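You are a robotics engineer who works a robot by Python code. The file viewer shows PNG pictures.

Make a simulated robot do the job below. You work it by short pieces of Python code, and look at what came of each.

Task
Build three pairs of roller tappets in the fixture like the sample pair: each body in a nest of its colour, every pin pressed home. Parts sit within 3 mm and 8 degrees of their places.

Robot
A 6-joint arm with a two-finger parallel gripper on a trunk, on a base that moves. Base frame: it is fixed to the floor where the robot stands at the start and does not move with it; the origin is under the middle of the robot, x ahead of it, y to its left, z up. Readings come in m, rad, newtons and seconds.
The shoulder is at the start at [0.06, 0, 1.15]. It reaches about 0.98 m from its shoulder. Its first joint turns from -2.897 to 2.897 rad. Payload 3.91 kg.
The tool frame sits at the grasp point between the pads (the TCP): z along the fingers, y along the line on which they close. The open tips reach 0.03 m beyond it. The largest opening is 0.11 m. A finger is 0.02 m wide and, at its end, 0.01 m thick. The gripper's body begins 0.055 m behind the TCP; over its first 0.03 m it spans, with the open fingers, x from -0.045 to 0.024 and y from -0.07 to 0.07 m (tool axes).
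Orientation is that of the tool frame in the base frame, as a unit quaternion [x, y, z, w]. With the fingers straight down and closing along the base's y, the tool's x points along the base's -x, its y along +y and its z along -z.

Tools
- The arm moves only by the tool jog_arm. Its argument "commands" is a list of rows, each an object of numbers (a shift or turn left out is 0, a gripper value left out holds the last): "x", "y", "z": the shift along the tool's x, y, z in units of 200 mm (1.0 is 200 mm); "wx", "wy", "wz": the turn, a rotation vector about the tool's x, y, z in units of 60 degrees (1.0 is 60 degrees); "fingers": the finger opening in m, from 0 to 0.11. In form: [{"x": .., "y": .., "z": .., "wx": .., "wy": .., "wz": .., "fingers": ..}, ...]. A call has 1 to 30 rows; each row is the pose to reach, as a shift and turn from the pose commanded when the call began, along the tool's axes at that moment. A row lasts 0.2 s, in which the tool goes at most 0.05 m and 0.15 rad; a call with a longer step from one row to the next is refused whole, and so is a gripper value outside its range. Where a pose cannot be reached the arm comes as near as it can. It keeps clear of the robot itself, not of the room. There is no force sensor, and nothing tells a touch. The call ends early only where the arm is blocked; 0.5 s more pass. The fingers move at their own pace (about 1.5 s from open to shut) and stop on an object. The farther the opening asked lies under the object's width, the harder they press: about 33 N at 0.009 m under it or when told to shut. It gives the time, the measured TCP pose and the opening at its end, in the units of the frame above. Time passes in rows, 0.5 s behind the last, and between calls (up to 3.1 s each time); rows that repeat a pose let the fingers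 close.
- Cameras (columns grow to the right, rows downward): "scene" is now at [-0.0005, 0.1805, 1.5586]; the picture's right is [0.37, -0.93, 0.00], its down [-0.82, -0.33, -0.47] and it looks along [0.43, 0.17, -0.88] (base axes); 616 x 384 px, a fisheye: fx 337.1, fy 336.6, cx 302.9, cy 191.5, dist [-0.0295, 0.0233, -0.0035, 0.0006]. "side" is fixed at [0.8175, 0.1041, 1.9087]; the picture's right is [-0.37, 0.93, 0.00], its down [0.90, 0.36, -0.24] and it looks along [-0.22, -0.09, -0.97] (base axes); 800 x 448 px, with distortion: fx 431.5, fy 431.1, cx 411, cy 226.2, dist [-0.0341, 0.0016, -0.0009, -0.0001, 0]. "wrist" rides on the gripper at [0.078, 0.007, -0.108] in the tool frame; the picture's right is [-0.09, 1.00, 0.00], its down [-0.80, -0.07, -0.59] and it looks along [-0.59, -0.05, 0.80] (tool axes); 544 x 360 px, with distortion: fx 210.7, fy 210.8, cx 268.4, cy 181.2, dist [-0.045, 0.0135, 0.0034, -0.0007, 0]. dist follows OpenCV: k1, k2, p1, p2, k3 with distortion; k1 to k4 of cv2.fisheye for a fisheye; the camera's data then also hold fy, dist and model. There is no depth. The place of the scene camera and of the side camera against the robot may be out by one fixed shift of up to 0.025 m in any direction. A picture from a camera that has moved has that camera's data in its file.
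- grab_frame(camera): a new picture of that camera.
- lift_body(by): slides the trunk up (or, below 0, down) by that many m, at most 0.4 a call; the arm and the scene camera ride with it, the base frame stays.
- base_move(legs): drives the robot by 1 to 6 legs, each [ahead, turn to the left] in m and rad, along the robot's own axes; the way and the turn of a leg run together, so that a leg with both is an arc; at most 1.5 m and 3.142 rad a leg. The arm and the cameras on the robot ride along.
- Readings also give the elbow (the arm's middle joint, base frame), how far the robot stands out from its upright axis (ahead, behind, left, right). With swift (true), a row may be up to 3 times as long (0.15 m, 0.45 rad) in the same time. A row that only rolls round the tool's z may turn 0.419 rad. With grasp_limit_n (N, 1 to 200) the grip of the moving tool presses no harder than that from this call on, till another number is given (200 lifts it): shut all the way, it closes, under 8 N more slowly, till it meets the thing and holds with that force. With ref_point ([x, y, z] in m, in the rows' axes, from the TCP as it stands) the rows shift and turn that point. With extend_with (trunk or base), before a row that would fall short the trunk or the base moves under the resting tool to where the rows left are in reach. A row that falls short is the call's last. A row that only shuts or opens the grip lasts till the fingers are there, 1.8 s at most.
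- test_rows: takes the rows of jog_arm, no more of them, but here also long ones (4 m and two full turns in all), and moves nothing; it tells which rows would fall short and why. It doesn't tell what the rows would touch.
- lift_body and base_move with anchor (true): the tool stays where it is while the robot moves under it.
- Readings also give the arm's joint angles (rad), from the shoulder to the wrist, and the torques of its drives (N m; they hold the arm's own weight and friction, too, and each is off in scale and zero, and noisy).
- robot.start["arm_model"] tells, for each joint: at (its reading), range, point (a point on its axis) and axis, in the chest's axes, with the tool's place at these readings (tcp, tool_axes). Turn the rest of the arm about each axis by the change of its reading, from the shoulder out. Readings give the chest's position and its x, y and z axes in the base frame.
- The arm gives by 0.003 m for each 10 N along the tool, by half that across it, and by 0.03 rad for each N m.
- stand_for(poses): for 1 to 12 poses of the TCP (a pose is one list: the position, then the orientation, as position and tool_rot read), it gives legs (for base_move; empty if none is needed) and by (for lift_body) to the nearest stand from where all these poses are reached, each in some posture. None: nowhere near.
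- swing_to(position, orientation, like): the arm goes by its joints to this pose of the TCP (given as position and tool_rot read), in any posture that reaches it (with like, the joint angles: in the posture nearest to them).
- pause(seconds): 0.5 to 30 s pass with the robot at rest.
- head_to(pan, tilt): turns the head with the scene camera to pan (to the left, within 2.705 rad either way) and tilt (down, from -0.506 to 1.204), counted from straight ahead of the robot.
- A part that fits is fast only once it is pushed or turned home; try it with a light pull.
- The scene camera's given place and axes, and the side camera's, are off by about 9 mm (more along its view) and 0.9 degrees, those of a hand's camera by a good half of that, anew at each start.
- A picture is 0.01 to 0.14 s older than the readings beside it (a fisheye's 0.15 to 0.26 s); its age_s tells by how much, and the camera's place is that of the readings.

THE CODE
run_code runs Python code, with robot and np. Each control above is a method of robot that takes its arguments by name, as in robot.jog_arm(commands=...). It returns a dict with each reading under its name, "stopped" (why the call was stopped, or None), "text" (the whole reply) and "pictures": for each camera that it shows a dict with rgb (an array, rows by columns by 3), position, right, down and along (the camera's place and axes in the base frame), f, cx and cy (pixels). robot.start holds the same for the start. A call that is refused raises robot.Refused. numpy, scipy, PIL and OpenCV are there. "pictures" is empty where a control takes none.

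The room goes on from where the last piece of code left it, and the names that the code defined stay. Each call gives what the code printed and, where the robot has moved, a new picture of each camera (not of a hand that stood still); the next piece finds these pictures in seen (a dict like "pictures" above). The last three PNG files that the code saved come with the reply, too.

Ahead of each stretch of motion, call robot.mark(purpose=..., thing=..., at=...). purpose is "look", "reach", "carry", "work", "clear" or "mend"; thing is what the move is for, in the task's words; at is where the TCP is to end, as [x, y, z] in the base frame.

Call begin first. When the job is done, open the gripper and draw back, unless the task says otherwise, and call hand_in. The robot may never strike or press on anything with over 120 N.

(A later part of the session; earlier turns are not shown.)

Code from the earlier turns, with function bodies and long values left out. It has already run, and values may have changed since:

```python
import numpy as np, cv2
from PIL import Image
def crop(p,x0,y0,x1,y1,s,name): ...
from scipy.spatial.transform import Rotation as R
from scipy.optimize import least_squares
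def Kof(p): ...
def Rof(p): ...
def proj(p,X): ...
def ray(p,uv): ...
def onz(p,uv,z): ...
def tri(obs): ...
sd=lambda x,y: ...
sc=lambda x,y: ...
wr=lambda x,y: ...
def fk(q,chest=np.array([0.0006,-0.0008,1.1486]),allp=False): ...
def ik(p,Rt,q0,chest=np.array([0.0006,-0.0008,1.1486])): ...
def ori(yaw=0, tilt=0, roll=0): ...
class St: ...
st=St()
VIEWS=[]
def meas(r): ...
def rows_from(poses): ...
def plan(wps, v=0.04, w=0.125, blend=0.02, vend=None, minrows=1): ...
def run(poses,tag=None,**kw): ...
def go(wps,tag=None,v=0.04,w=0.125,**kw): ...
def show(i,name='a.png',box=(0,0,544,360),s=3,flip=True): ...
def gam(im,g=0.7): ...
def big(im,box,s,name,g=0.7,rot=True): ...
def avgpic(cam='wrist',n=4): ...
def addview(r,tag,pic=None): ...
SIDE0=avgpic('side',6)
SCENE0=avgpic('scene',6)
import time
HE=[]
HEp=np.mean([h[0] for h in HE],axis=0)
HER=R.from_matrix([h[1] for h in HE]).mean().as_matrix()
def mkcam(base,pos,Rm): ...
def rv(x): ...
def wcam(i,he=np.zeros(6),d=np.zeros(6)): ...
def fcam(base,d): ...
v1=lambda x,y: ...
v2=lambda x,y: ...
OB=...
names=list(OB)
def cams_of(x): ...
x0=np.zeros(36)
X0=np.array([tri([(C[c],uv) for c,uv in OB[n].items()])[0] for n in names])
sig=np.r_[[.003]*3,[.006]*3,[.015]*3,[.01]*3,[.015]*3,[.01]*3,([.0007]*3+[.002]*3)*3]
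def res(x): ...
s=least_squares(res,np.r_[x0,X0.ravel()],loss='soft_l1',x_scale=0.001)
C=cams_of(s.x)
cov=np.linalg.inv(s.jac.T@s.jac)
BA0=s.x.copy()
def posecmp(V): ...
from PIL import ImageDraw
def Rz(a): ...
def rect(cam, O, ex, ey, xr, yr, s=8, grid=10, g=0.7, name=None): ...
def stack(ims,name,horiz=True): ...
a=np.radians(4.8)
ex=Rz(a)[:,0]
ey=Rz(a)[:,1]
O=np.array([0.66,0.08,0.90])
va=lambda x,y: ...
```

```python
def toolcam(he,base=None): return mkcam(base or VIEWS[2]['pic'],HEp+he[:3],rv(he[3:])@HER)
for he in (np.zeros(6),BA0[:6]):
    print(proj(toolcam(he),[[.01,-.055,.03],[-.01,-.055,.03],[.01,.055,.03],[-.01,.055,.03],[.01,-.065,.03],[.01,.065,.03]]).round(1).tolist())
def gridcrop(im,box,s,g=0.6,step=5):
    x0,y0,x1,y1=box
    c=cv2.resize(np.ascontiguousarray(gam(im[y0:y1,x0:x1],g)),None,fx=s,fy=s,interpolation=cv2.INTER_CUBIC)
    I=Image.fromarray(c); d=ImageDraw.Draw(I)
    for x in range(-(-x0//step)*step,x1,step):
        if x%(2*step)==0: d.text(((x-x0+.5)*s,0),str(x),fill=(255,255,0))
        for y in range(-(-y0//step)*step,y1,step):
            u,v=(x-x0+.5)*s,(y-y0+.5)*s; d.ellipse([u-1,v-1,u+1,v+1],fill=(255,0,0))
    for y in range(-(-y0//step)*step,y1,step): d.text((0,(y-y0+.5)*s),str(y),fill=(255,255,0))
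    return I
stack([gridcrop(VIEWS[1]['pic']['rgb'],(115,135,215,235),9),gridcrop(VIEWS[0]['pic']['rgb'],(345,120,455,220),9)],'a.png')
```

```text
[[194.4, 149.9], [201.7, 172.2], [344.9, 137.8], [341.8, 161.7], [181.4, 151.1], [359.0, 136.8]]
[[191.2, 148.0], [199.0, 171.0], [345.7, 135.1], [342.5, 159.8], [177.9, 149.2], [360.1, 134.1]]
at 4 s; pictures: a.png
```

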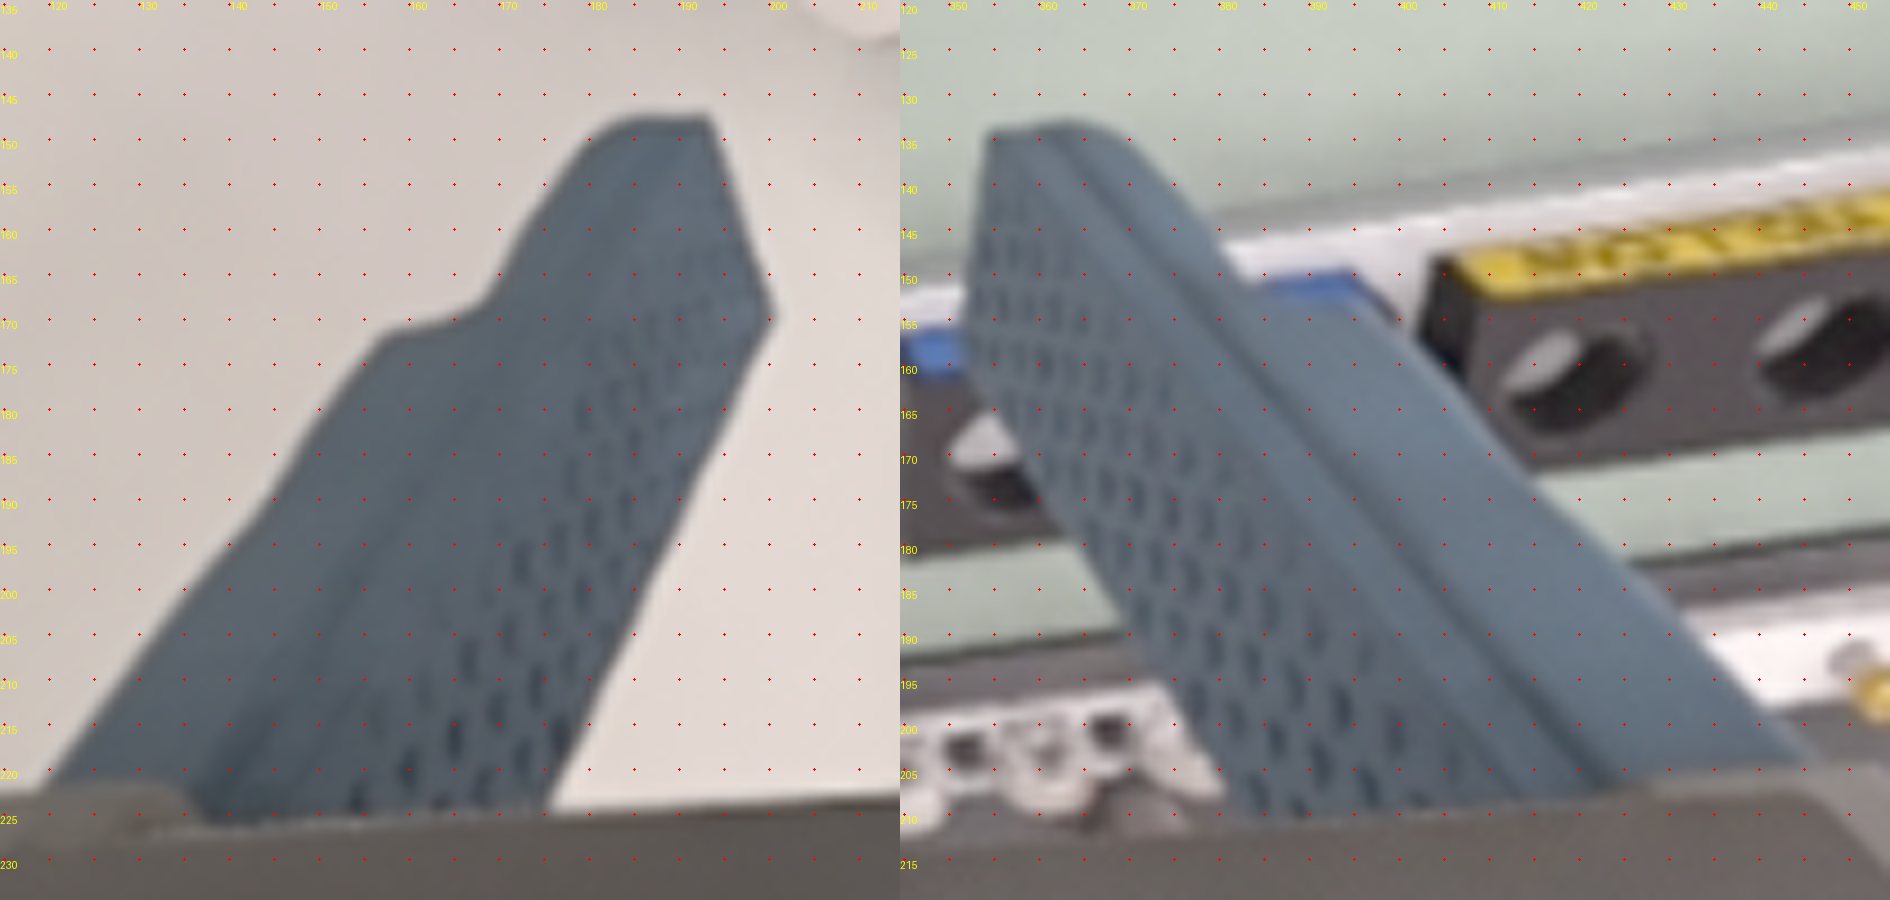

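```python
lib=r'''
import numpy as np, cv2
from scipy.ndimage import map_coordinates, gaussian_filter
TH={}; PRI={}
def par(name,val,sig,force=True):
    if force or name not in TH: TH[name]=float(val); PRI[name]=(float(val),float(sig))
class Rec(dict):
    def __init__(s,d): super().__init__(d); s.used=set()
    def __getitem__(s,k): s.used.add(k); return dict.__getitem__(s,k)
D2R=np.pi/180
# frames: (R, origin in m); local geometry in mm
def frm(x,y,z,yaw,rx=0,ry=0): return (Rz(yaw*D2R)@rv([rx*D2R,ry*D2R,0]) if (rx or ry) else Rz(yaw*D2R)),np.array([x,y,z])/1e3
def comp(A,B): return A[0]@B[0],A[1]+A[0]@B[1]
def inv(A): return A[0].T,-A[0].T@A[1]
def W(F,p): return np.asarray(p,float)/1e3@F[0].T+F[1]
def L(F,p): return (np.asarray(p,float)-F[1])@F[0]*1e3
def seg(a,b,n,m=0.08):
    a=np.array(a,float);b=np.array(b,float); t=np.linspace(m,1-m,n)[:,None]
    d=(b-a); return np.c_[a+t*d,np.tile(d/(np.linalg.norm(d)+1e-9),(n,1))]
def poly(pts,ns,close=True,m=0.08):
    k=len(pts); ns=ns if hasattr(ns,'__len__') else [ns]*k
    return np.vstack([seg(pts[i],pts[(i+1)%k],ns[i],m) for i in range(k if close else k-1)])
def rectz(x0,x1,y0,y1,z,nx,ny,m=0.08): return poly([(x0,y0,z),(x1,y0,z),(x1,y1,z),(x0,y1,z)],[nx,ny,nx,ny],m=m)
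def circ(c,u,v,r,n,a0=0,a1=360):
    a=(a0+(a1-a0)*(np.arange(n)+.5)/n)[:,None]*D2R; u=np.array(u,float);v=np.array(v,float)
    return np.c_[np.array(c,float)+r*(np.cos(a)*u+np.sin(a)*v),-np.sin(a)*u+np.cos(a)*v]
EX,EY,EZ=np.eye(3)
def silh(c0,c1,r,cl,n,m=0.1):
    c0=np.array(c0,float);c1=np.array(c1,float); ax=(c1-c0)/np.linalg.norm(c1-c0)
    d=cl-c0; d=d-ax*(d@ax); D=np.linalg.norm(d); d/=D; e=np.cross(ax,d); c=min(r/D,.999); s=np.sqrt(1-c*c)
    return np.vstack([seg(c0+r*(c*d+k*s*e),c1+r*(c*d+k*s*e),n,m) for k in(1,-1)])
def obox(x0,x1,y0,y1,z0,z1): return np.array([[-1,0,0,-x0],[1,0,0,x1],[0,-1,0,-y0],[0,1,0,y1],[0,0,-1,-z0],[0,0,1,z1]],float)
def ocyl(c,ax,r,h0,h1,n=20):
    ax=np.array(ax,float); u=np.cross(ax,[0.3,0.5,0.81]); u/=np.linalg.norm(u); v=np.cross(ax,u); c=np.array(c,float)
    N=[np.cos(a)*u+np.sin(a)*v for a in np.arange(n)*2*np.pi/n]
    return np.array([np.r_[k,k@c+r*np.cos(np.pi/n)] for k in N]+[np.r_[ax,ax@c+h1],np.r_[-ax,-(ax@c+h0)]])
def hit(H,cl,Pl,sh):
    b=H[:,3]-sh; d=Pl-cl; num=b-H[:,:3]@cl; den=d@H[:,:3].T
    with np.errstate(divide='ignore',invalid='ignore'): t=num/den
    t0=np.where(den<0,t,-np.inf).max(1); t1=np.where(den>0,t,np.inf).min(1)
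    return (np.maximum(t0,0)<np.minimum(t1,1))
OBJ={}  # name -> dict(frame=fn(th,view), edges=fn(th,cl,view), occ=fn(th,view))
def tcp_prior(V):
    if 'pp' not in V:
        Rt=Rof(V['pic'])@HER.T; pc=V['pic']['position']-Rt@np.array([0.078,0.007,-0.108]); pf,Rf=fk(V['q'],V.get('chest',np.array([0.0006,-0.0008,1.1486])))
        V['pp']=(V['p']+pc+pf+np.array([-.0004,-.0001,.0007]))/3; V['pR']=R.from_matrix([V['R'],Rt,Rf]).mean().as_matrix()
    return V['pp'],V['pR']
def toolF(th,i):
    p,Rm=tcp_prior(VIEWS[i]); k='v%d_'%i
    if k+'x' not in TH:
        for a in 'xyz': par(k+a,0,.4); par(k+'r'+a,0,.06)
    if k+'x' not in th:
        for a in 'xyz': th[k+a]=TH[k+a]; th[k+'r'+a]=TH[k+'r'+a]
    return rv([th[k+'rx']*D2R,th[k+'ry']*D2R,th[k+'rz']*D2R])@Rm,p+np.array([th[k+'x'],th[k+'y'],th[k+'z']])/1e3
def d6(th,k): return np.array([th[k+'x'],th[k+'y'],th[k+'z']])/1e3,rv([th[k+'rx']*D2R,th[k+'ry']*D2R,th[k+'rz']*D2R])
def camF(th,i):
    V=VIEWS[i]
    if V.get('fixed'):
        d,Rd=d6(th,V['fixed']+'_'); return Rd@Rof(V['pic']),V['pic']['position']+d
    d,Rd=d6(th,'he_'); return comp(toolF(th,i),(Rd@HER,HEp+d))
def cam(i,th=None):
    F=camF(th or TH,i); return mkcam(VIEWS[i]['pic'],F[1],F[0])
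def pj(F,p,X):
    Xc=(X-F[1])@F[0]; z=np.maximum(Xc[:,2],1e-4); x=Xc[:,0]/z; y=Xc[:,1]/z; d=p['dist']
    if p['model']=='fisheye':
        r=np.hypot(x,y); t=np.arctan(r); s=t*(1+d[0]*t**2+d[1]*t**4+d[2]*t**6+d[3]*t**8)/np.maximum(r,1e-9); xd=x*s; yd=y*s
    else:
        r2=x*x+y*y; k=1+d[0]*r2+d[1]*r2**2
        xd=x*k+2*d[2]*x*y+d[3]*(r2+2*x*x); yd=y*k+d[2]*(r2+2*y*y)+2*d[3]*x*y
    return np.c_[p['f']*xd+p['cx'],p['fy']*yd+p['cy']]
def opts(th,i,o,tan=False):
    CF=camF(th,i); O=OBJ[o]; F=O['frame'](th,i); E=O['edges'](th,L(F,CF[1]),i)
    X=W(F,E[:,:3]); uv=pj(CF,VIEWS[i]['pic'],X)
    if not tan: return uv
    t=pj(CF,VIEWS[i]['pic'],X+E[:,3:6]@F[0].T*2e-4)-uv
    return uv,t,X,CF
def visible(i,o,X,uv,CF):
    H,Wd=VIEWS[i]['pic']['rgb'].shape[:2]
    ok=(uv[:,0]>3)&(uv[:,0]<Wd-4)&(uv[:,1]>4)&(uv[:,1]<H-4)&(((X-CF[1])@CF[0])[:,2]>0.02)
    if not VIEWS[i].get('fixed'): ok&=~((uv[:,1]>221-(uv[:,0]-175)*0.066)&(uv[:,0]>60)&(uv[:,0]<505)|(uv[:,1]>255))
    for n in VIEWS[i]['objs']:
        O=OBJ[n]; F=O['frame'](TH,i); cl=L(F,CF[1]); Pl=L(F,X)
        for Hh in O['occ'](TH,i):
            ok&=~hit(Hh,cl,Pl,0.35 if n==o else O.get('grow',0.1))
    return ok
def search(i,o,rng_,thr=7):
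    V=VIEWS[i]; uv,t,X,CF=opts(TH,i,o,True); ok=visible(i,o,X,uv,CF)
    ln=np.linalg.norm(t,axis=1); t=t/(ln[:,None]+1e-12); n=np.c_[-t[:,1],t[:,0]]
    if 'g' not in V or not isinstance(V.get('img'),np.ndarray): V['img']=np.asarray(V['pic']['rgb'],np.float32)
    ii=np.where(ok)[0]
    if len(ii)==0: return ii,uv[ii],n[ii],np.zeros(0)
    s=np.arange(-rng_-1,rng_+1.01,.25); prof=0
    for k in(-.7,0,.7):
        Q=(uv[ii,None]+s[None,:,None]*n[ii,None]+k*t[ii,None]).astype(np.float32)
        prof=prof+cv2.remap(V['img'],Q[...,0],Q[...,1],cv2.INTER_CUBIC,borderMode=cv2.BORDER_REPLICATE)/3
    g=np.linalg.norm(prof[:,4:]-prof[:,:-4],axis=2)/np.sqrt(3); ss=s[2:-2]
    pk=(g[:,1:-1]>=g[:,:-2])&(g[:,1:-1]>g[:,2:])&(g[:,1:-1]>thr)
    sc_=np.where(pk,np.sqrt(g[:,1:-1])*np.exp(-.5*(ss[1:-1]/(rng_*.6))**2),0); j=sc_.argmax(1); a=np.arange(len(ii)); good=sc_[a,j]>0
    g0,g1,g2=g[a,j],g[a,j+1],g[a,j+2]; off=ss[j+1]+.25*.5*(g0-g2)/np.minimum(g0-2*g1+g2,-1e-6)
    w=np.clip(g1/25,0.3,1)
    return ii[good],(uv[ii]+off[:,None]*n[ii])[good],n[ii][good],w[good]
EXTRA=[]
def fit(pairs,free,rngs=(3,2,1.5,1.2),sig=0.5,verb=True,extra=(),inner=2):
    isfree=free if callable(free) else (lambda k:any(k==f or (f.endswith('*') and k.startswith(f[:-1])) for f in free))
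    for i,o in pairs: opts(TH,i,o)
    for rg in rngs:
        B=[(i,o)+search(i,o,rg) for i,o in pairs]; B=[b for b in B if len(b[2])]
        fs=[(lambda th,b=b:((opts(th,b[0],b[1])[b[2]]-b[3])*b[4]).sum(1),b[5]/sig,max(.3,rg*.25)) for b in B]+[(e,1.,1e3) for e in extra]
        for it in range(inner):
            rows=[];names={}
            for f,w,c in fs:
                th=Rec(TH); r=np.atleast_1d(f(th)); us=[k for k in th.used if isfree(k)]; J={}
                t2=dict(TH)
                for k in us:
                    t2[k]+=.01; J[k]=(np.atleast_1d(f(t2))-r)/.01; t2[k]=TH[k]; names.setdefault(k,len(names))
                rows.append((r,J,w/np.sqrt(1+(r/c)**2)))
            N=len(names); A=np.zeros((N,N)); g=np.zeros(N)
            for r,J,w in rows:
                if not J: continue
                ix=[names[k] for k in J]; M=np.array(list(J.values())).T*np.reshape(w,(-1,1))
                A[np.ix_(ix,ix)]+=M.T@M; g[ix]+=M.T@(r*w)
            for k,j in names.items():
                A[j,j]+=1/PRI[k][1]**2; g[j]+=(TH[k]-PRI[k][0])/PRI[k][1]**2
            if N:
                dx=-np.linalg.solve(A,g)
                for k,j in names.items(): TH[k]+=dx[j]
    sd_=np.sqrt(np.diag(np.linalg.inv(A))) if N else []
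    allr=np.concatenate([r for r,J,w in rows[:len(B)]]) if B else np.zeros(1)
    if verb:
        print('n',len(allr),'med|r| %.2f'%np.median(np.abs(allr)))
        sel=[k for k in sorted(names) if (verb is True and not(k[0]=='v' and k[1].isdigit())) or (verb is not True and any(k.startswith(v) for v in verb))]
        print('  '.join('%s=%.2f(%.2f)'%(k,TH[k],sd_[names[k]]) for k in sel))
    return {k:sd_[j] for k,j in names.items()}
def overlay(i,objs=None,box=None,s=3,name=None,g=0.7,rot=True,allpts=False,pad=12,col=(0,255,0)):
    V=VIEWS[i]; im=V['pic']['rgb']; objs=objs or V['objs']; Q=[]
    for o in objs:
        uv,t,X,CF=opts(TH,i,o,True); ok=visible(i,o,X,uv,CF); Q.append(uv if allpts else uv[ok])
    Q=np.vstack(Q)
    if box=='auto':
        box=(max(0,int(Q[:,0].min())-pad),max(0,int(Q[:,1].min())-pad),min(im.shape[1],int(Q[:,0].max())+pad),min(im.shape[0],int(Q[:,1].max())+pad)) if len(Q) else (0,0,50,50)
    x0,y0,x1,y1=box or (0,0,im.shape[1],min(im.shape[0],260) if not V.get('fixed') else im.shape[0])
    if s>30: s=max(1,int(s/max(x1-x0,y1-y0)))
    c=cv2.resize(np.ascontiguousarray(gam(im[y0:y1,x0:x1],g)),None,fx=s,fy=s,interpolation=cv2.INTER_CUBIC)
    for u,v in Q:
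        if abs(u)<2e3 and abs(v)<2e3: cv2.circle(c,(int(((u-x0+.5)*s-.5)*16),int(((v-y0+.5)*s-.5)*16)),20 if s<6 else 28,col,-1,cv2.LINE_AA,4)
    if rot and not V.get('fixed'): c=c[::-1,::-1]
    I=Image.fromarray(np.ascontiguousarray(c))
    if name: I.save(name)
    return I
'''
open('lib.py','w').write(lib); exec(lib)
for k,off in(('he_',0),('side_',6),('scene_',12)):
    for j,a in enumerate('xyz'):
        par(k+a,0,3.5 if off==0 else 15); par(k+'r'+a,0,.35 if off==0 else .6)
        TH[k+a]=BA0[off+j]*1e3; TH[k+'r'+a]=BA0[off+3+j]/D2R
VIEWS.append(dict(tag='side0',pic=SIDE0,fixed='side')); VIEWS.append(dict(tag='scene0',pic=SCENE0,fixed='scene'))
VIEWS[0]['pic']['rgb']=VIEWS[0]['pic']['rgb'].astype(np.float32)
# static objects
for k,v,s_ in [('F_x',528.2,5),('F_y',89.5,5),('F_z',899,5),('F_a',4.8,1),('F_pl',201,3),('F_pw',34,3),('F_h',24.5,3),('F_bl',53.5,2),('F_bw',25.5,2),('F_bp',124.6,2),('F_np',28,1),('F_r',16.2,1),('F_fl',14,1),('F_nx',0,1),
 ('T_x',660,5),('T_y',81,5),('T_z',890,5),('T_a',4.8,1),('T_x0',-38,4),('T_x1',197,4),('T_l',253,4),
 ('T_px',-10,3),('T_pw',14,2),('T_py0',4,3),('T_py1',245,3),('T_ph',12,3),('T_rx',69,3),('T_rl',17,2),('T_rw',7,1),('T_rh',7,2),('T_rc',160,3),('T_rp',36.5,2),('T_ry',0,3),
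 ('S_x',582,5),('S_y',-231,5),('S_z',901,5),('S_a',4.8,1),('S_l',68,4),('S_w',36,4),('S_h',15,3),
 ('G_gap',3,3),('G_w',10,.3),('G_tip',30,.5)]: par(k,v,s_)
FF=lambda th,i=None:frm(th['F_x'],th['F_y'],th['F_z'],th['F_a'])
TF=lambda th,i=None:frm(th['T_x'],th['T_y'],th['T_z'],th['T_a'])
SF=lambda th,i=None:frm(th['S_x'],th['S_y'],th['S_z'],th['S_a'])
def nesty(th,k): return (k//2-1)*th['F_bp']+(2*(k%2)-1)*th['F_np']
def fixE(th,cl,i):
    E=[rectz(-th['F_pw'],th['F_pw'],-th['F_pl'],th['F_pl'],0,8,40)]
    for b in(-1,0,1):
        y=b*th['F_bp']; E.append(rectz(-th['F_bw'],th['F_bw'],y-th['F_bl'],y+th['F_bl'],th['F_h'],10,20))
    return np.vstack(E)
OBJ['fix']=dict(frame=FF,edges=fixE,occ=lambda th,i:[obox(-th['F_bw'],th['F_bw'],b*th['F_bp']-th['F_bl'],b*th['F_bp']+th['F_bl'],0,th['F_h']) for b in(-1,0,1)]+[obox(-th['F_pw'],th['F_pw'],-th['F_pl'],th['F_pl'],-13,0)])
def nestE(th,cl,i):
    E=[]
    for k in range(6):
        y=nesty(th,k); E+=[circ((th['F_nx'],y,th['F_h']),EX,EY,th['F_r'],24,-145,145),seg((th['F_nx']-th['F_fl'],y-7,th['F_h']),(th['F_nx']-th['F_fl'],y+7,th['F_h']),5)]
    return np.vstack(E)
OBJ['nest']=dict(frame=FF,edges=nestE,occ=lambda th,i:[])
def ribs(th): return [th['T_ry']+c*th['T_rc']+s*th['T_rp'] for c in(-1,0,1) for s in(-1,1)]
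def trayE(th,cl,i):
    E=[rectz(th['T_x0'],th['T_x1'],-th['T_l'],th['T_l'],0,25,50,.03),rectz(th['T_px']-th['T_pw'],th['T_px']+th['T_pw'],th['T_py0'],th['T_py1'],th['T_ph'],6,30,.05)]
    for y in ribs(th): E.append(rectz(th['T_rx']-th['T_rl'],th['T_rx']+th['T_rl'],y-th['T_rw'],y+th['T_rw'],th['T_rh'],7,3,.2))
    return np.vstack(E)
OBJ['tray']=dict(frame=TF,edges=trayE,occ=lambda th,i:[obox(th['T_px']-th['T_pw'],th['T_px']+th['T_pw'],th['T_py0'],th['T_py1'],0,th['T_ph']),obox(-24,4,-246,-10,0,9)]+[obox(th['T_rx']-th['T_rl'],th['T_rx']+th['T_rl'],y-th['T_rw'],y+th['T_rw'],0,th['T_rh']) for y in ribs(th)])
OBJ['sbase']=dict(frame=SF,edges=lambda th,cl,i:np.vstack([rectz(-th['S_w'],th['S_w'],-th['S_l'],th['S_l'],0,12,20)]),occ=lambda th,i:[obox(-th['S_w'],th['S_w'],-th['S_l'],th['S_l'],-th['S_h'],0)])
def fingE(th,cl,i):
    g=VIEWS[i]['g']*500+th['G_gap']; w=th['G_w']; z=th['G_tip']; E=[]
    for s in(-1,1): E+=[seg((w,s*g,z),(-w,s*g,z),10,.12),seg((-w,s*g,z),(-w,s*g,z-25),8),seg((w,s*(g+1),z),(w,s*(g+5),z),4)]
    return np.vstack(E)
def fingO(th,i):
    g=VIEWS[i]['g']*500+th['G_gap']; w=th['G_w']; z=th['G_tip']
    return [obox(-w,w,g,g+11,-60,z),obox(-w,w,-g-11,-g,-60,z),obox(-w,w+1,g,g+20,-60,z-24),obox(-w,w+1,-g-20,-g,-60,z-24)]
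OBJ['fing']=dict(frame=toolF,edges=fingE,occ=fingO,grow=-1.0)
STAT=['fix','nest','tray','sbase']
for i,V in enumerate(VIEWS): V['objs']=STAT+([] if V.get('fixed') else ['fing'])
stack([overlay(1),overlay(2)],'a.png',False); overlay(3,box='auto',s=5,name='b.png')
```

```text
at 4 s; pictures: a.png, b.png
```

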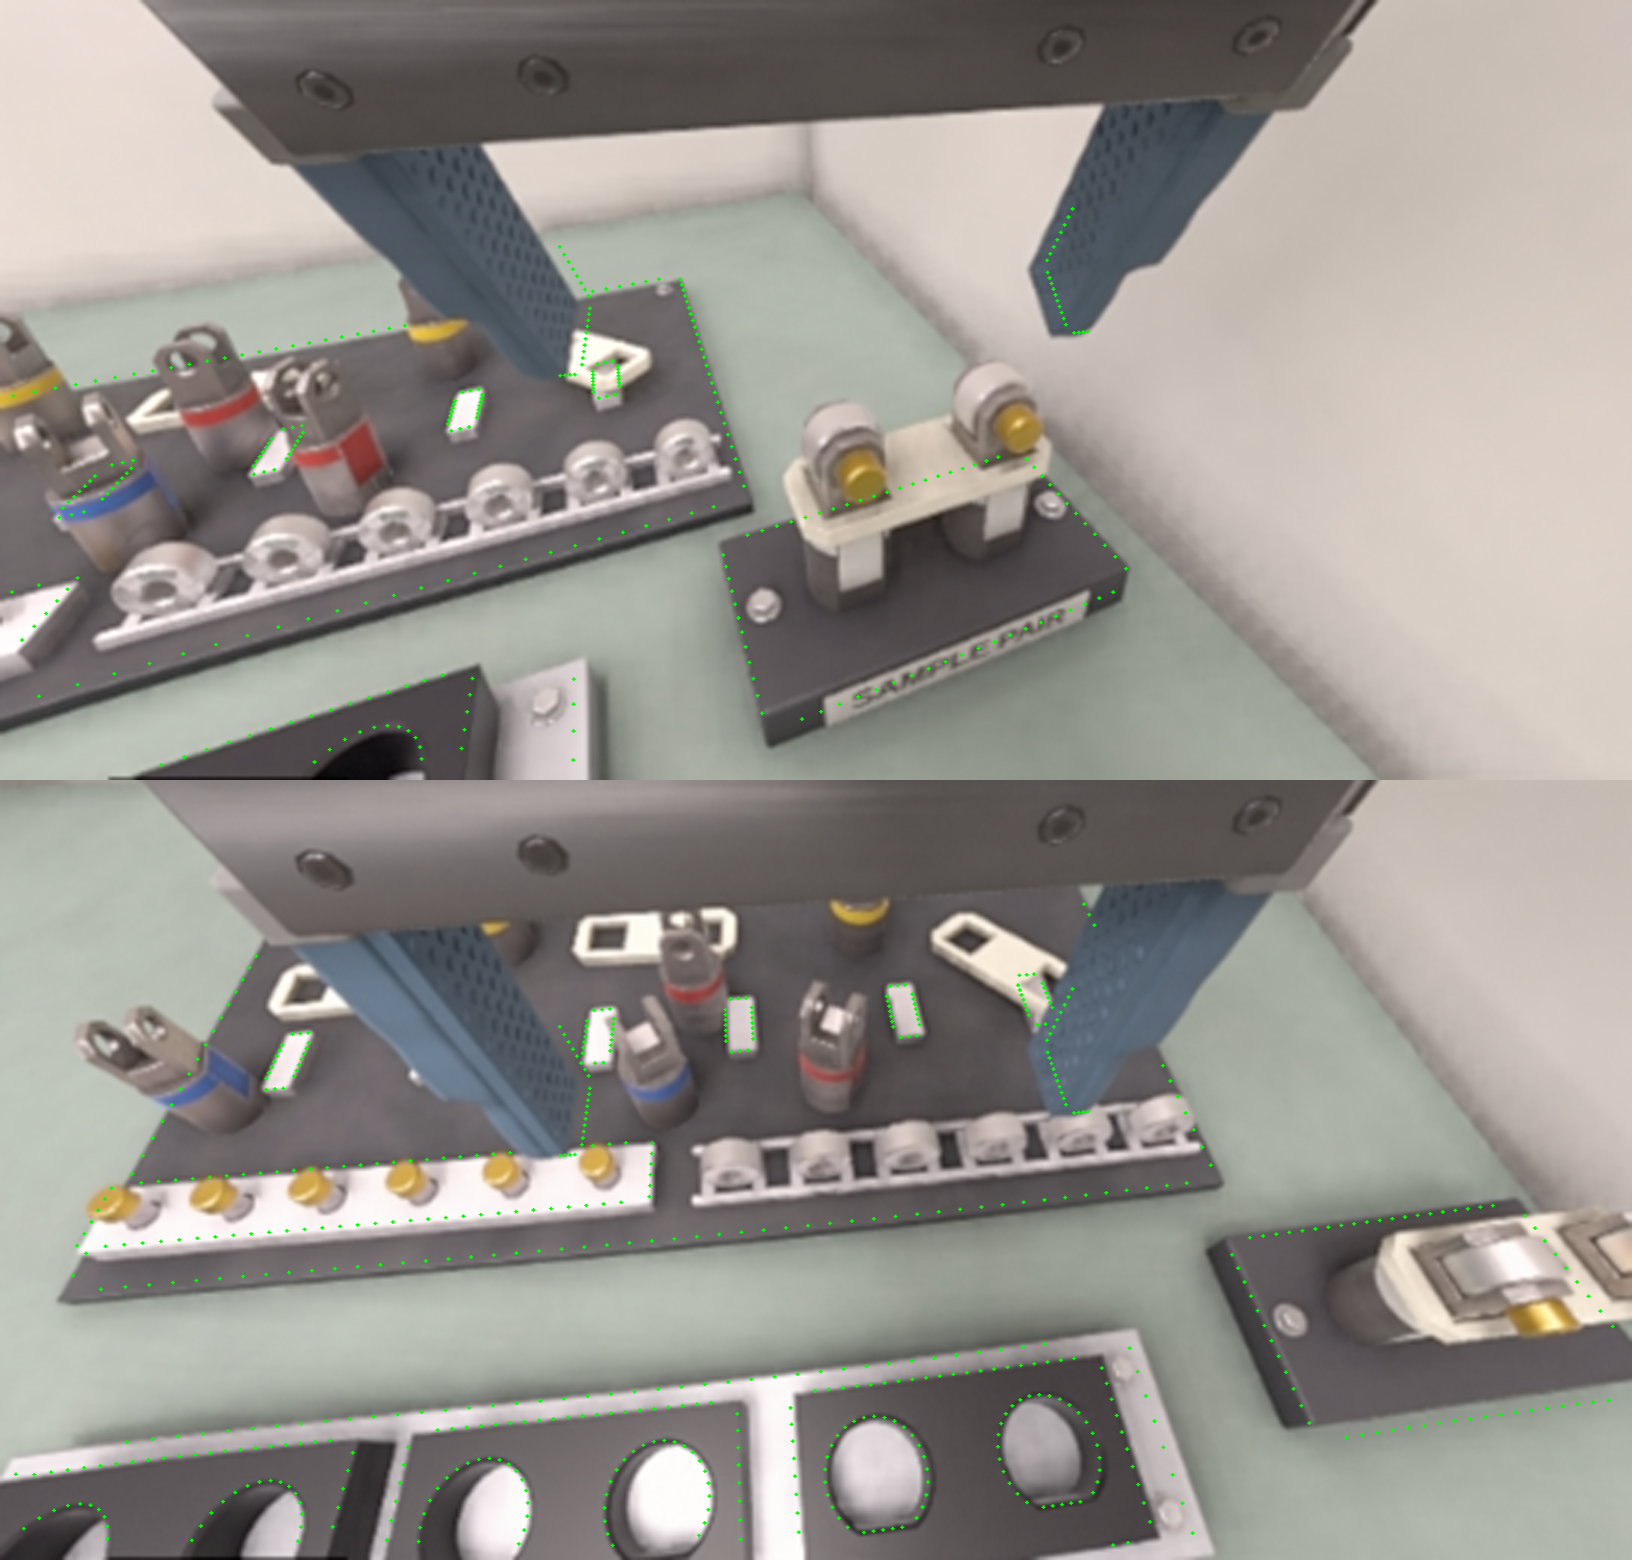

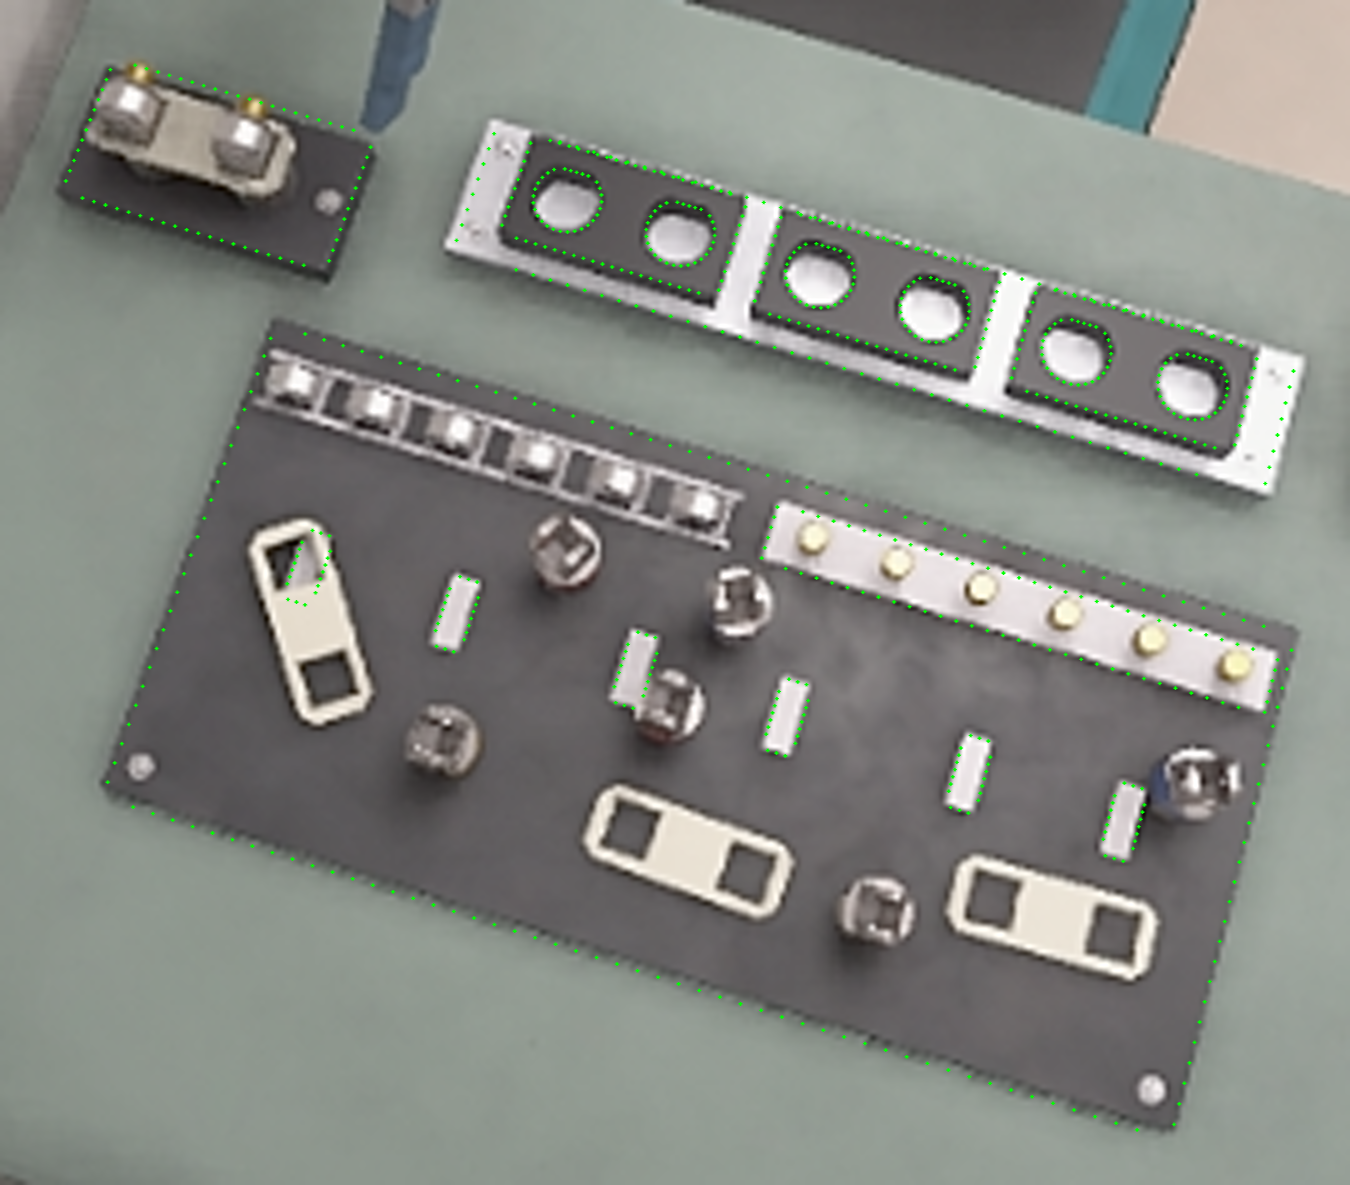

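```python
def boxE(x0,x1,y0,y1,z0,z1,cl,nx,ny,m=.08,both=False):
    E=[]
    for a,b,n,face in (((x0,y0),(x1,y0),nx,cl[1]<y0),((x1,y0),(x1,y1),ny,cl[0]>x1),((x1,y1),(x0,y1),nx,cl[1]>y1),((x0,y1),(x0,y0),ny,cl[0]<x0)):
        z=z0 if face else z1; E.append(seg(a+(z,),b+(z,),n,m))
    return np.vstack(E)
par('T_h',5,2); par('F_ph',13,3); par('T_x0',-43,4); par('T_x1',195,4); par('T_l',254,3); par('F_pl',203,3); par('F_pw',35,3); par('S_w',33,3); par('S_x',585,4); par('S_l',70,3)
def fixE(th,cl,i):
    E=[rectz(-th['F_pw'],th['F_pw'],-th['F_pl'],th['F_pl'],0,8,40)]
    for b in(-1,0,1):
        y=b*th['F_bp']; E.append(rectz(-th['F_bw'],th['F_bw'],y-th['F_bl'],y+th['F_bl'],th['F_h'],10,20) if not VIEWS[i].get('fixed') else boxE(-th['F_bw'],th['F_bw'],y-th['F_bl'],y+th['F_bl'],0,th['F_h'],cl,10,20))
    return np.vstack(E)
OBJ['fix']['edges']=fixE
def trayE(th,cl,i):
    E=[boxE(th['T_x0'],th['T_x1'],-th['T_l'],th['T_l'],-th['T_h'],0,cl,25,50,.03),boxE(th['T_px']-th['T_pw'],th['T_px']+th['T_pw'],th['T_py0'],th['T_py1'],0,th['T_ph'],cl,6,30,.05)]
    for y in ribs(th): E.append(boxE(th['T_rx']-th['T_rl'],th['T_rx']+th['T_rl'],y-th['T_rw'],y+th['T_rw'],0,th['T_rh'],cl,7,3,.2))
    return np.vstack(E)
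OBJ['tray']['edges']=trayE
OBJ['sbase']['edges']=lambda th,cl,i:boxE(-th['S_w'],th['S_w'],-th['S_l'],th['S_l'],-th['S_h'],0,cl,12,20)
TH['he_y']-=3.5
for k in('F_y','T_y','S_y','side_y','scene_y'): TH[k]-=3.5
par('T_px',-11,3)
# body
for k,v,s_ in [('B_r',14.8,1.5),('B_fl',12.5,1.5),('B_hs',42,3),('B_b0',35,3),('B_b1',41,3),('B_t0',20,4),('B_tw',7.5,1.5),('B_nx',11,1.5),('B_ny',10.5,1.5),('B_sl',6.5,1.5),('B_zf',51,3),('B_zp',63,3),('B_hr',5,1),('B_zt',71,3),('B_ty',4.5,1.5),('B_zc',65,3),
  ('P_l',46,2),('P_w',17.5,2),('P_t',6,1.5),('P_c',6,2),('P_hx',11.7,1),('P_hy',11.2,1),('R_r',12.5,1.5),('R_w',6,1),('R_b',4.8,1),('N_r',6,1),('N_h',8,2),('N_s',4,1),('N_l',24,3)]: par(k,v,s_)
def bodyE(th,cl,i):
    r=th['B_r']; fl=th['B_fl']; hs=th['B_hs']; nx=th['B_nx']; ny=th['B_ny']; sl=th['B_sl']; zt=th['B_zt']; zc=th['B_zc']; ty=th['B_ty']; tw=th['B_tw']
    S_=silh((0,0,0),(0,0,th['B_b0']),r,cl,10); S_[:,0]=np.maximum(S_[:,0],-fl)
    E=[S_,circ((0,0,th['B_b0']),EX,EY,r,28,-143,143),circ((0,0,0),EX,EY,r,24,-143,143),circ((0,0,th['B_b1']),EX,EY,r,28,-143,143),
       poly([(-fl,-tw,th['B_b0']),(-fl,-tw,th['B_t0']),(-fl,tw,th['B_t0']),(-fl,tw,th['B_b0'])],6,False,.15)]
    for sx in(-1,1):
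        # outline of each cheek: take for every edge the face that makes the silhouette
        pts=[(-ny,hs+2),(-ny,zc),(-ty,zt),(ty,zt),(ny,zc),(ny,hs+2)]
        xa,xb=sorted((sx*sl,sx*nx)); near,far=(xa,xb) if cl[0]<(xa+xb)/2 else (xb,xa)
        for (a,b,n) in zip(pts[:-1],pts[1:],(9,4,4,4,9)):
            nrm=np.array([-(b[1]-a[1]),b[0]-a[0]]); facing=nrm@(cl[1:]-np.array(a))>0
            x=far if facing else near
            if n==9 and abs(x)==sl:
                a=(a[0],max(a[1],th['B_zf']+1)); b=(b[0],max(b[1],th['B_zf']+1))
            E.append(seg((x,)+a,(x,)+b,n,.15))
        E.append(circ((near,0,th['B_zp']),EY,EZ,th['B_hr'],14))
    return np.vstack(E)
def bodyO(th,i):
    nx=th['B_nx']; ny=th['B_ny']; sl=th['B_sl']; zt=th['B_zt']; zc=th['B_zc']; ty=th['B_ty']
    n=np.array([zt-zc,ny-ty]); n=n/np.linalg.norm(n); ch=np.array([[0,n[0],n[1],n@[ty,zt]],[0,-n[0],n[1],n@[ty,zt]]])
    return [np.vstack([ocyl((0,0,0),EZ,th['B_r'],-2,th['B_hs']),[-1,0,0,th['B_fl']]]),obox(-nx,nx,-ny,ny,0,th['B_zf']),np.vstack([obox(sl,nx,-ny,ny,0,zt),ch]),np.vstack([obox(-nx,-sl,-ny,ny,0,zt),ch])]
def plateP(th):
    l,w,c=th['P_l'],th['P_w'],th['P_c']
    return [(-w,-l+c),(-w+c,-l),(w-c,-l),(w,-l+c),(w,l-c),(w-c,l),(-w+c,l),(-w,l-c)]
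def plateE(th,cl,i):
    pts=plateP(th); t=th['P_t']; E=[]
    for k,n in zip(range(8),(2,8,2,24,2,8,2,24)):
        a,b=pts[k],pts[(k+1)%8]; nrm=np.array([b[1]-a[1],-(b[0]-a[0])]); z=0 if nrm@(cl[:2]-a)>0 else t
        E.append(seg(a+(z,),b+(z,),n,.3 if n==2 else .1))
    hx,hy=th['P_hx'],th['P_hy']
    for s in(-1,1):
        y=s*th['F_np']
        for a,b,vis in(((-hx,y-hy),(hx,y-hy),cl[1]>y-hy),((hx,y-hy),(hx,y+hy),cl[0]<hx),((hx,y+hy),(-hx,y+hy),cl[1]<y+hy),((-hx,y+hy),(-hx,y-hy),cl[0]>-hx)):
            z=0 if vis else t; E.append(seg(a+(z,),b+(z,),7,.2))
    return np.vstack(E)
def plateO(th,i):
    l,w,c,t,hx,hy,p=th['P_l'],th['P_w'],th['P_c'],th['P_t'],th['P_hx'],th['P_hy'],th['F_np']
    return [obox(-w,-hx,-l+c,l-c,0,t),obox(hx,w,-l+c,l-c,0,t),obox(-w,w,-p+hy,p-hy,0,t),obox(-w+c*.6,w-c*.6,p+hy,l,0,t),obox(-w+c*.6,w-c*.6,-l,-p-hy,0,t)]
def arcs(xa,xb,r,cl,n):
    # outline of a cylinder along x: near face where the mantle faces away, far face where it faces the camera
    near,far=(xa,xb) if cl[0]<(xa+xb)/2 else (xb,xa)
    C_=circ((near,0,0),EY,EZ,r,n); facing=((cl[1:]-C_[:,1:3])*C_[:,1:3]).sum(1)>0; C_[facing,0]=far
    return C_,near
def rollE(th,cl,i):
    C_,near=arcs(-th['R_w'],th['R_w'],th['R_r'],cl,40)
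    return np.vstack([C_,silh((-th['R_w'],0,0),(th['R_w'],0,0),th['R_r'],cl,5,.2),circ((near,0,0),EY,EZ,th['R_b'],14)])
def pinE(th,cl,i):  # head from x=-N_h..0, shank along +x
    C_,near=arcs(-th['N_h'],0,th['N_r'],cl,28)
    return np.vstack([C_,silh((-th['N_h'],0,0),(0,0,0),th['N_r'],cl,4,.25),silh((0,0,0),(th['N_l'],0,0),th['N_s'],cl,9),circ((th['N_l'],0,0),EY,EZ,th['N_s'],14)])
KIND={'body':(bodyE,bodyO),'plate':(plateE,plateO),'roll':(rollE,lambda th,i:[ocyl((0,0,0),EX,th['R_r'],-th['R_w'],th['R_w'])]),'pin':(pinE,lambda th,i:[ocyl((0,0,0),EX,th['N_r'],-th['N_h'],0),ocyl((0,0,0),EX,th['N_s'],0,th['N_l'])])}
def addobj(name,kind,frame): OBJ[name]=dict(frame=frame,edges=KIND[kind][0],occ=KIND[kind][1],kind=kind)
def ontray(name,kind,x,y,a,z=0,rx=0,sz=.01,sr=.001):
    par(name+'_x',x,4);par(name+'_y',y,4);par(name+'_a',a,15);par(name+'_z',z,sz);par(name+'_rx',rx,sr);par(name+'_ry',0,sr)
    addobj(name,kind,lambda th,i=None:comp(TF(th),frm(th[name+'_x'],th[name+'_y'],th[name+'_z'],th[name+'_a'],th[name+'_rx'],th[name+'_ry'])))
ontray('red1','body',26,-82,62); ontray('blue1','body',26,0,105); ontray('red2','body',81,-15,180); ontray('yel1','body',127,-109,180); ontray('yel2','body',140,101,180); ontray('blue2','body',43,222,110)
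ontray('pl1','plate',94,-186,-56,4,-6,3,6); ontray('pl2','plate',140,12,-3); ontray('pl3','plate',119,176,2)
par('S_bx',0,3); par('S_bz',0,.5); par('S_ry',0,1); par('S_rz',0,1)
for s_,n in((1,'L'),(-1,'R')):
    bf=lambda th,i=None,s_=s_:comp(SF(th),frm(th['S_bx'],s_*th['F_np'],th['S_bz'],0))
    addobj('sb'+n,'body',bf); addobj('sr'+n,'roll',lambda th,i=None,bf=bf:comp(bf(th),frm(0,0,th['B_zp']+th['S_rz'],0)))
    addobj('sp'+n,'pin',lambda th,i=None,bf=bf:comp(bf(th),frm(-th['B_nx'],0,th['B_zp'],0)))
addobj('spl','plate',lambda th,i=None:comp(SF(th),frm(th['S_bx'],0,th['S_bz']+th['B_hs'],0)))
par('T_ox',-10.5,3);par('T_oy',-28,3);par('T_op',40,1);par('T_oz',15,4);par('T_ny',26,3);par('T_nz',20,4)
for k in range(6):
    for a in 'xyz': par('ro%d_%s'%(k,a),0,.01); par('pi%d_%s'%(k,a),0,.01)
    par('ro%d_a'%k,0,.01)
    addobj('ro%d'%k,'roll',lambda th,i=None,k=k:comp(TF(th),frm(th['T_ox']+th['ro%d_x'%k],th['T_oy']-k*th['T_op']+th['ro%d_y'%k],th['T_oz']+th['ro%d_z'%k],th['ro%d_a'%k])))
    addobj('pi%d'%k,'pin',lambda th,i=None,k=k:comp(TF(th),frm(th['T_px']+th['pi%d_x'%k],th['T_ny']+k*th['T_op']+th['pi%d_y'%k],th['T_nz']+th['pi%d_z'%k],0,0,90)))
BOD=['red1','blue1','red2','yel1','yel2','blue2']; PLS=['pl1','pl2','pl3']; SAM=['sbL','sbR','srL','srR','spL','spR','spl']; ROS=['ro%d'%k for k in range(6)]; PIS=['pi%d'%k for k in range(6)]
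WORLD=STAT+BOD+PLS+SAM+ROS+PIS
for i,V in enumerate(VIEWS): V['objs']=WORLD+([] if V.get('fixed') else ['fing'])
t0=time.time()
fit([(i,o) for i in range(5) for o in ['fix','tray','sbase','fing'] if o in VIEWS[i]['objs']],['he_*','side_*','scene_*','v*','F_*','T_*','S_*','G_*'],rngs=(4,3,2,1.5,1.2)); print(time.time()-t0)
stack([overlay(1),overlay(2)],'a.png',False); overlay(1,SAM,box='auto',s=12,name='b.png'); overlay(1,BOD+ROS,box=(390,35,544,165),s=9,name='c.png')
```

```text
n 2209 med|r| 0.14
F_a=5.04(0.07)  F_bl=53.98(0.12)  F_bp=125.70(0.24)  F_bw=25.91(0.09)  F_h=24.40(0.29)  F_pl=205.91(0.38)  F_pw=34.73(0.11)  F_x=529.44(0.71)  F_y=85.26(0.48)  F_z=897.37(0.87)  G_gap=1.68(0.38)  G_tip=29.93(0.49)  G_w=9.76(0.10)  S_a=5.01(0.15)  S_h=16.63(0.64)  S_l=69.87(0.22)  S_w=34.89(0.14)  S_x=587.75(0.78)  S_y=-236.96(0.38)  S_z=899.09(0.91)  T_a=4.99(0.07)  T_h=6.49(0.37)  T_l=255.88(0.47)  T_ph=13.35(0.50)  T_pw=13.37(0.15)  T_px=-11.61(1.61)  T_py0=5.27(0.44)  T_py1=245.32(0.61)  T_rc=160.92(0.31)  T_rh=9.05(0.32)  T_rl=16.39(0.18)  T_rp=36.67(0.11)  T_rw=6.19(0.11)  T_rx=69.16(1.62)  T_ry=-0.24(0.16)  T_x=662.33(1.76)  T_x0=-41.43(1.62)  T_x1=195.46(1.65)  T_y=76.86(0.55)  T_z=888.15(0.88)  he_rx=-0.08(0.05)  he_ry=-0.13(0.08)  he_rz=0.03(0.06)  he_x=-4.10(0.51)  he_y=-3.38(0.20)  he_z=3.48(0.87)  scene_rx=-0.28(0.07)  scene_ry=0.51(0.10)  scene_rz=0.21(0.09)  scene_x=-1.65(1.43)  scene_y=0.80(1.60)  scene_z=-16.00(1.73)  side_rx=0.04(0.14)  side_ry=0.49(0.22)  side_rz=0.54(0.08)  side_x=7.62(4.00)  side_y=4.24(2.62)  side_z=-11.61(1.86)
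3.3671317100524902
at 4 s; pictures: a.png, b.png, c.png
```

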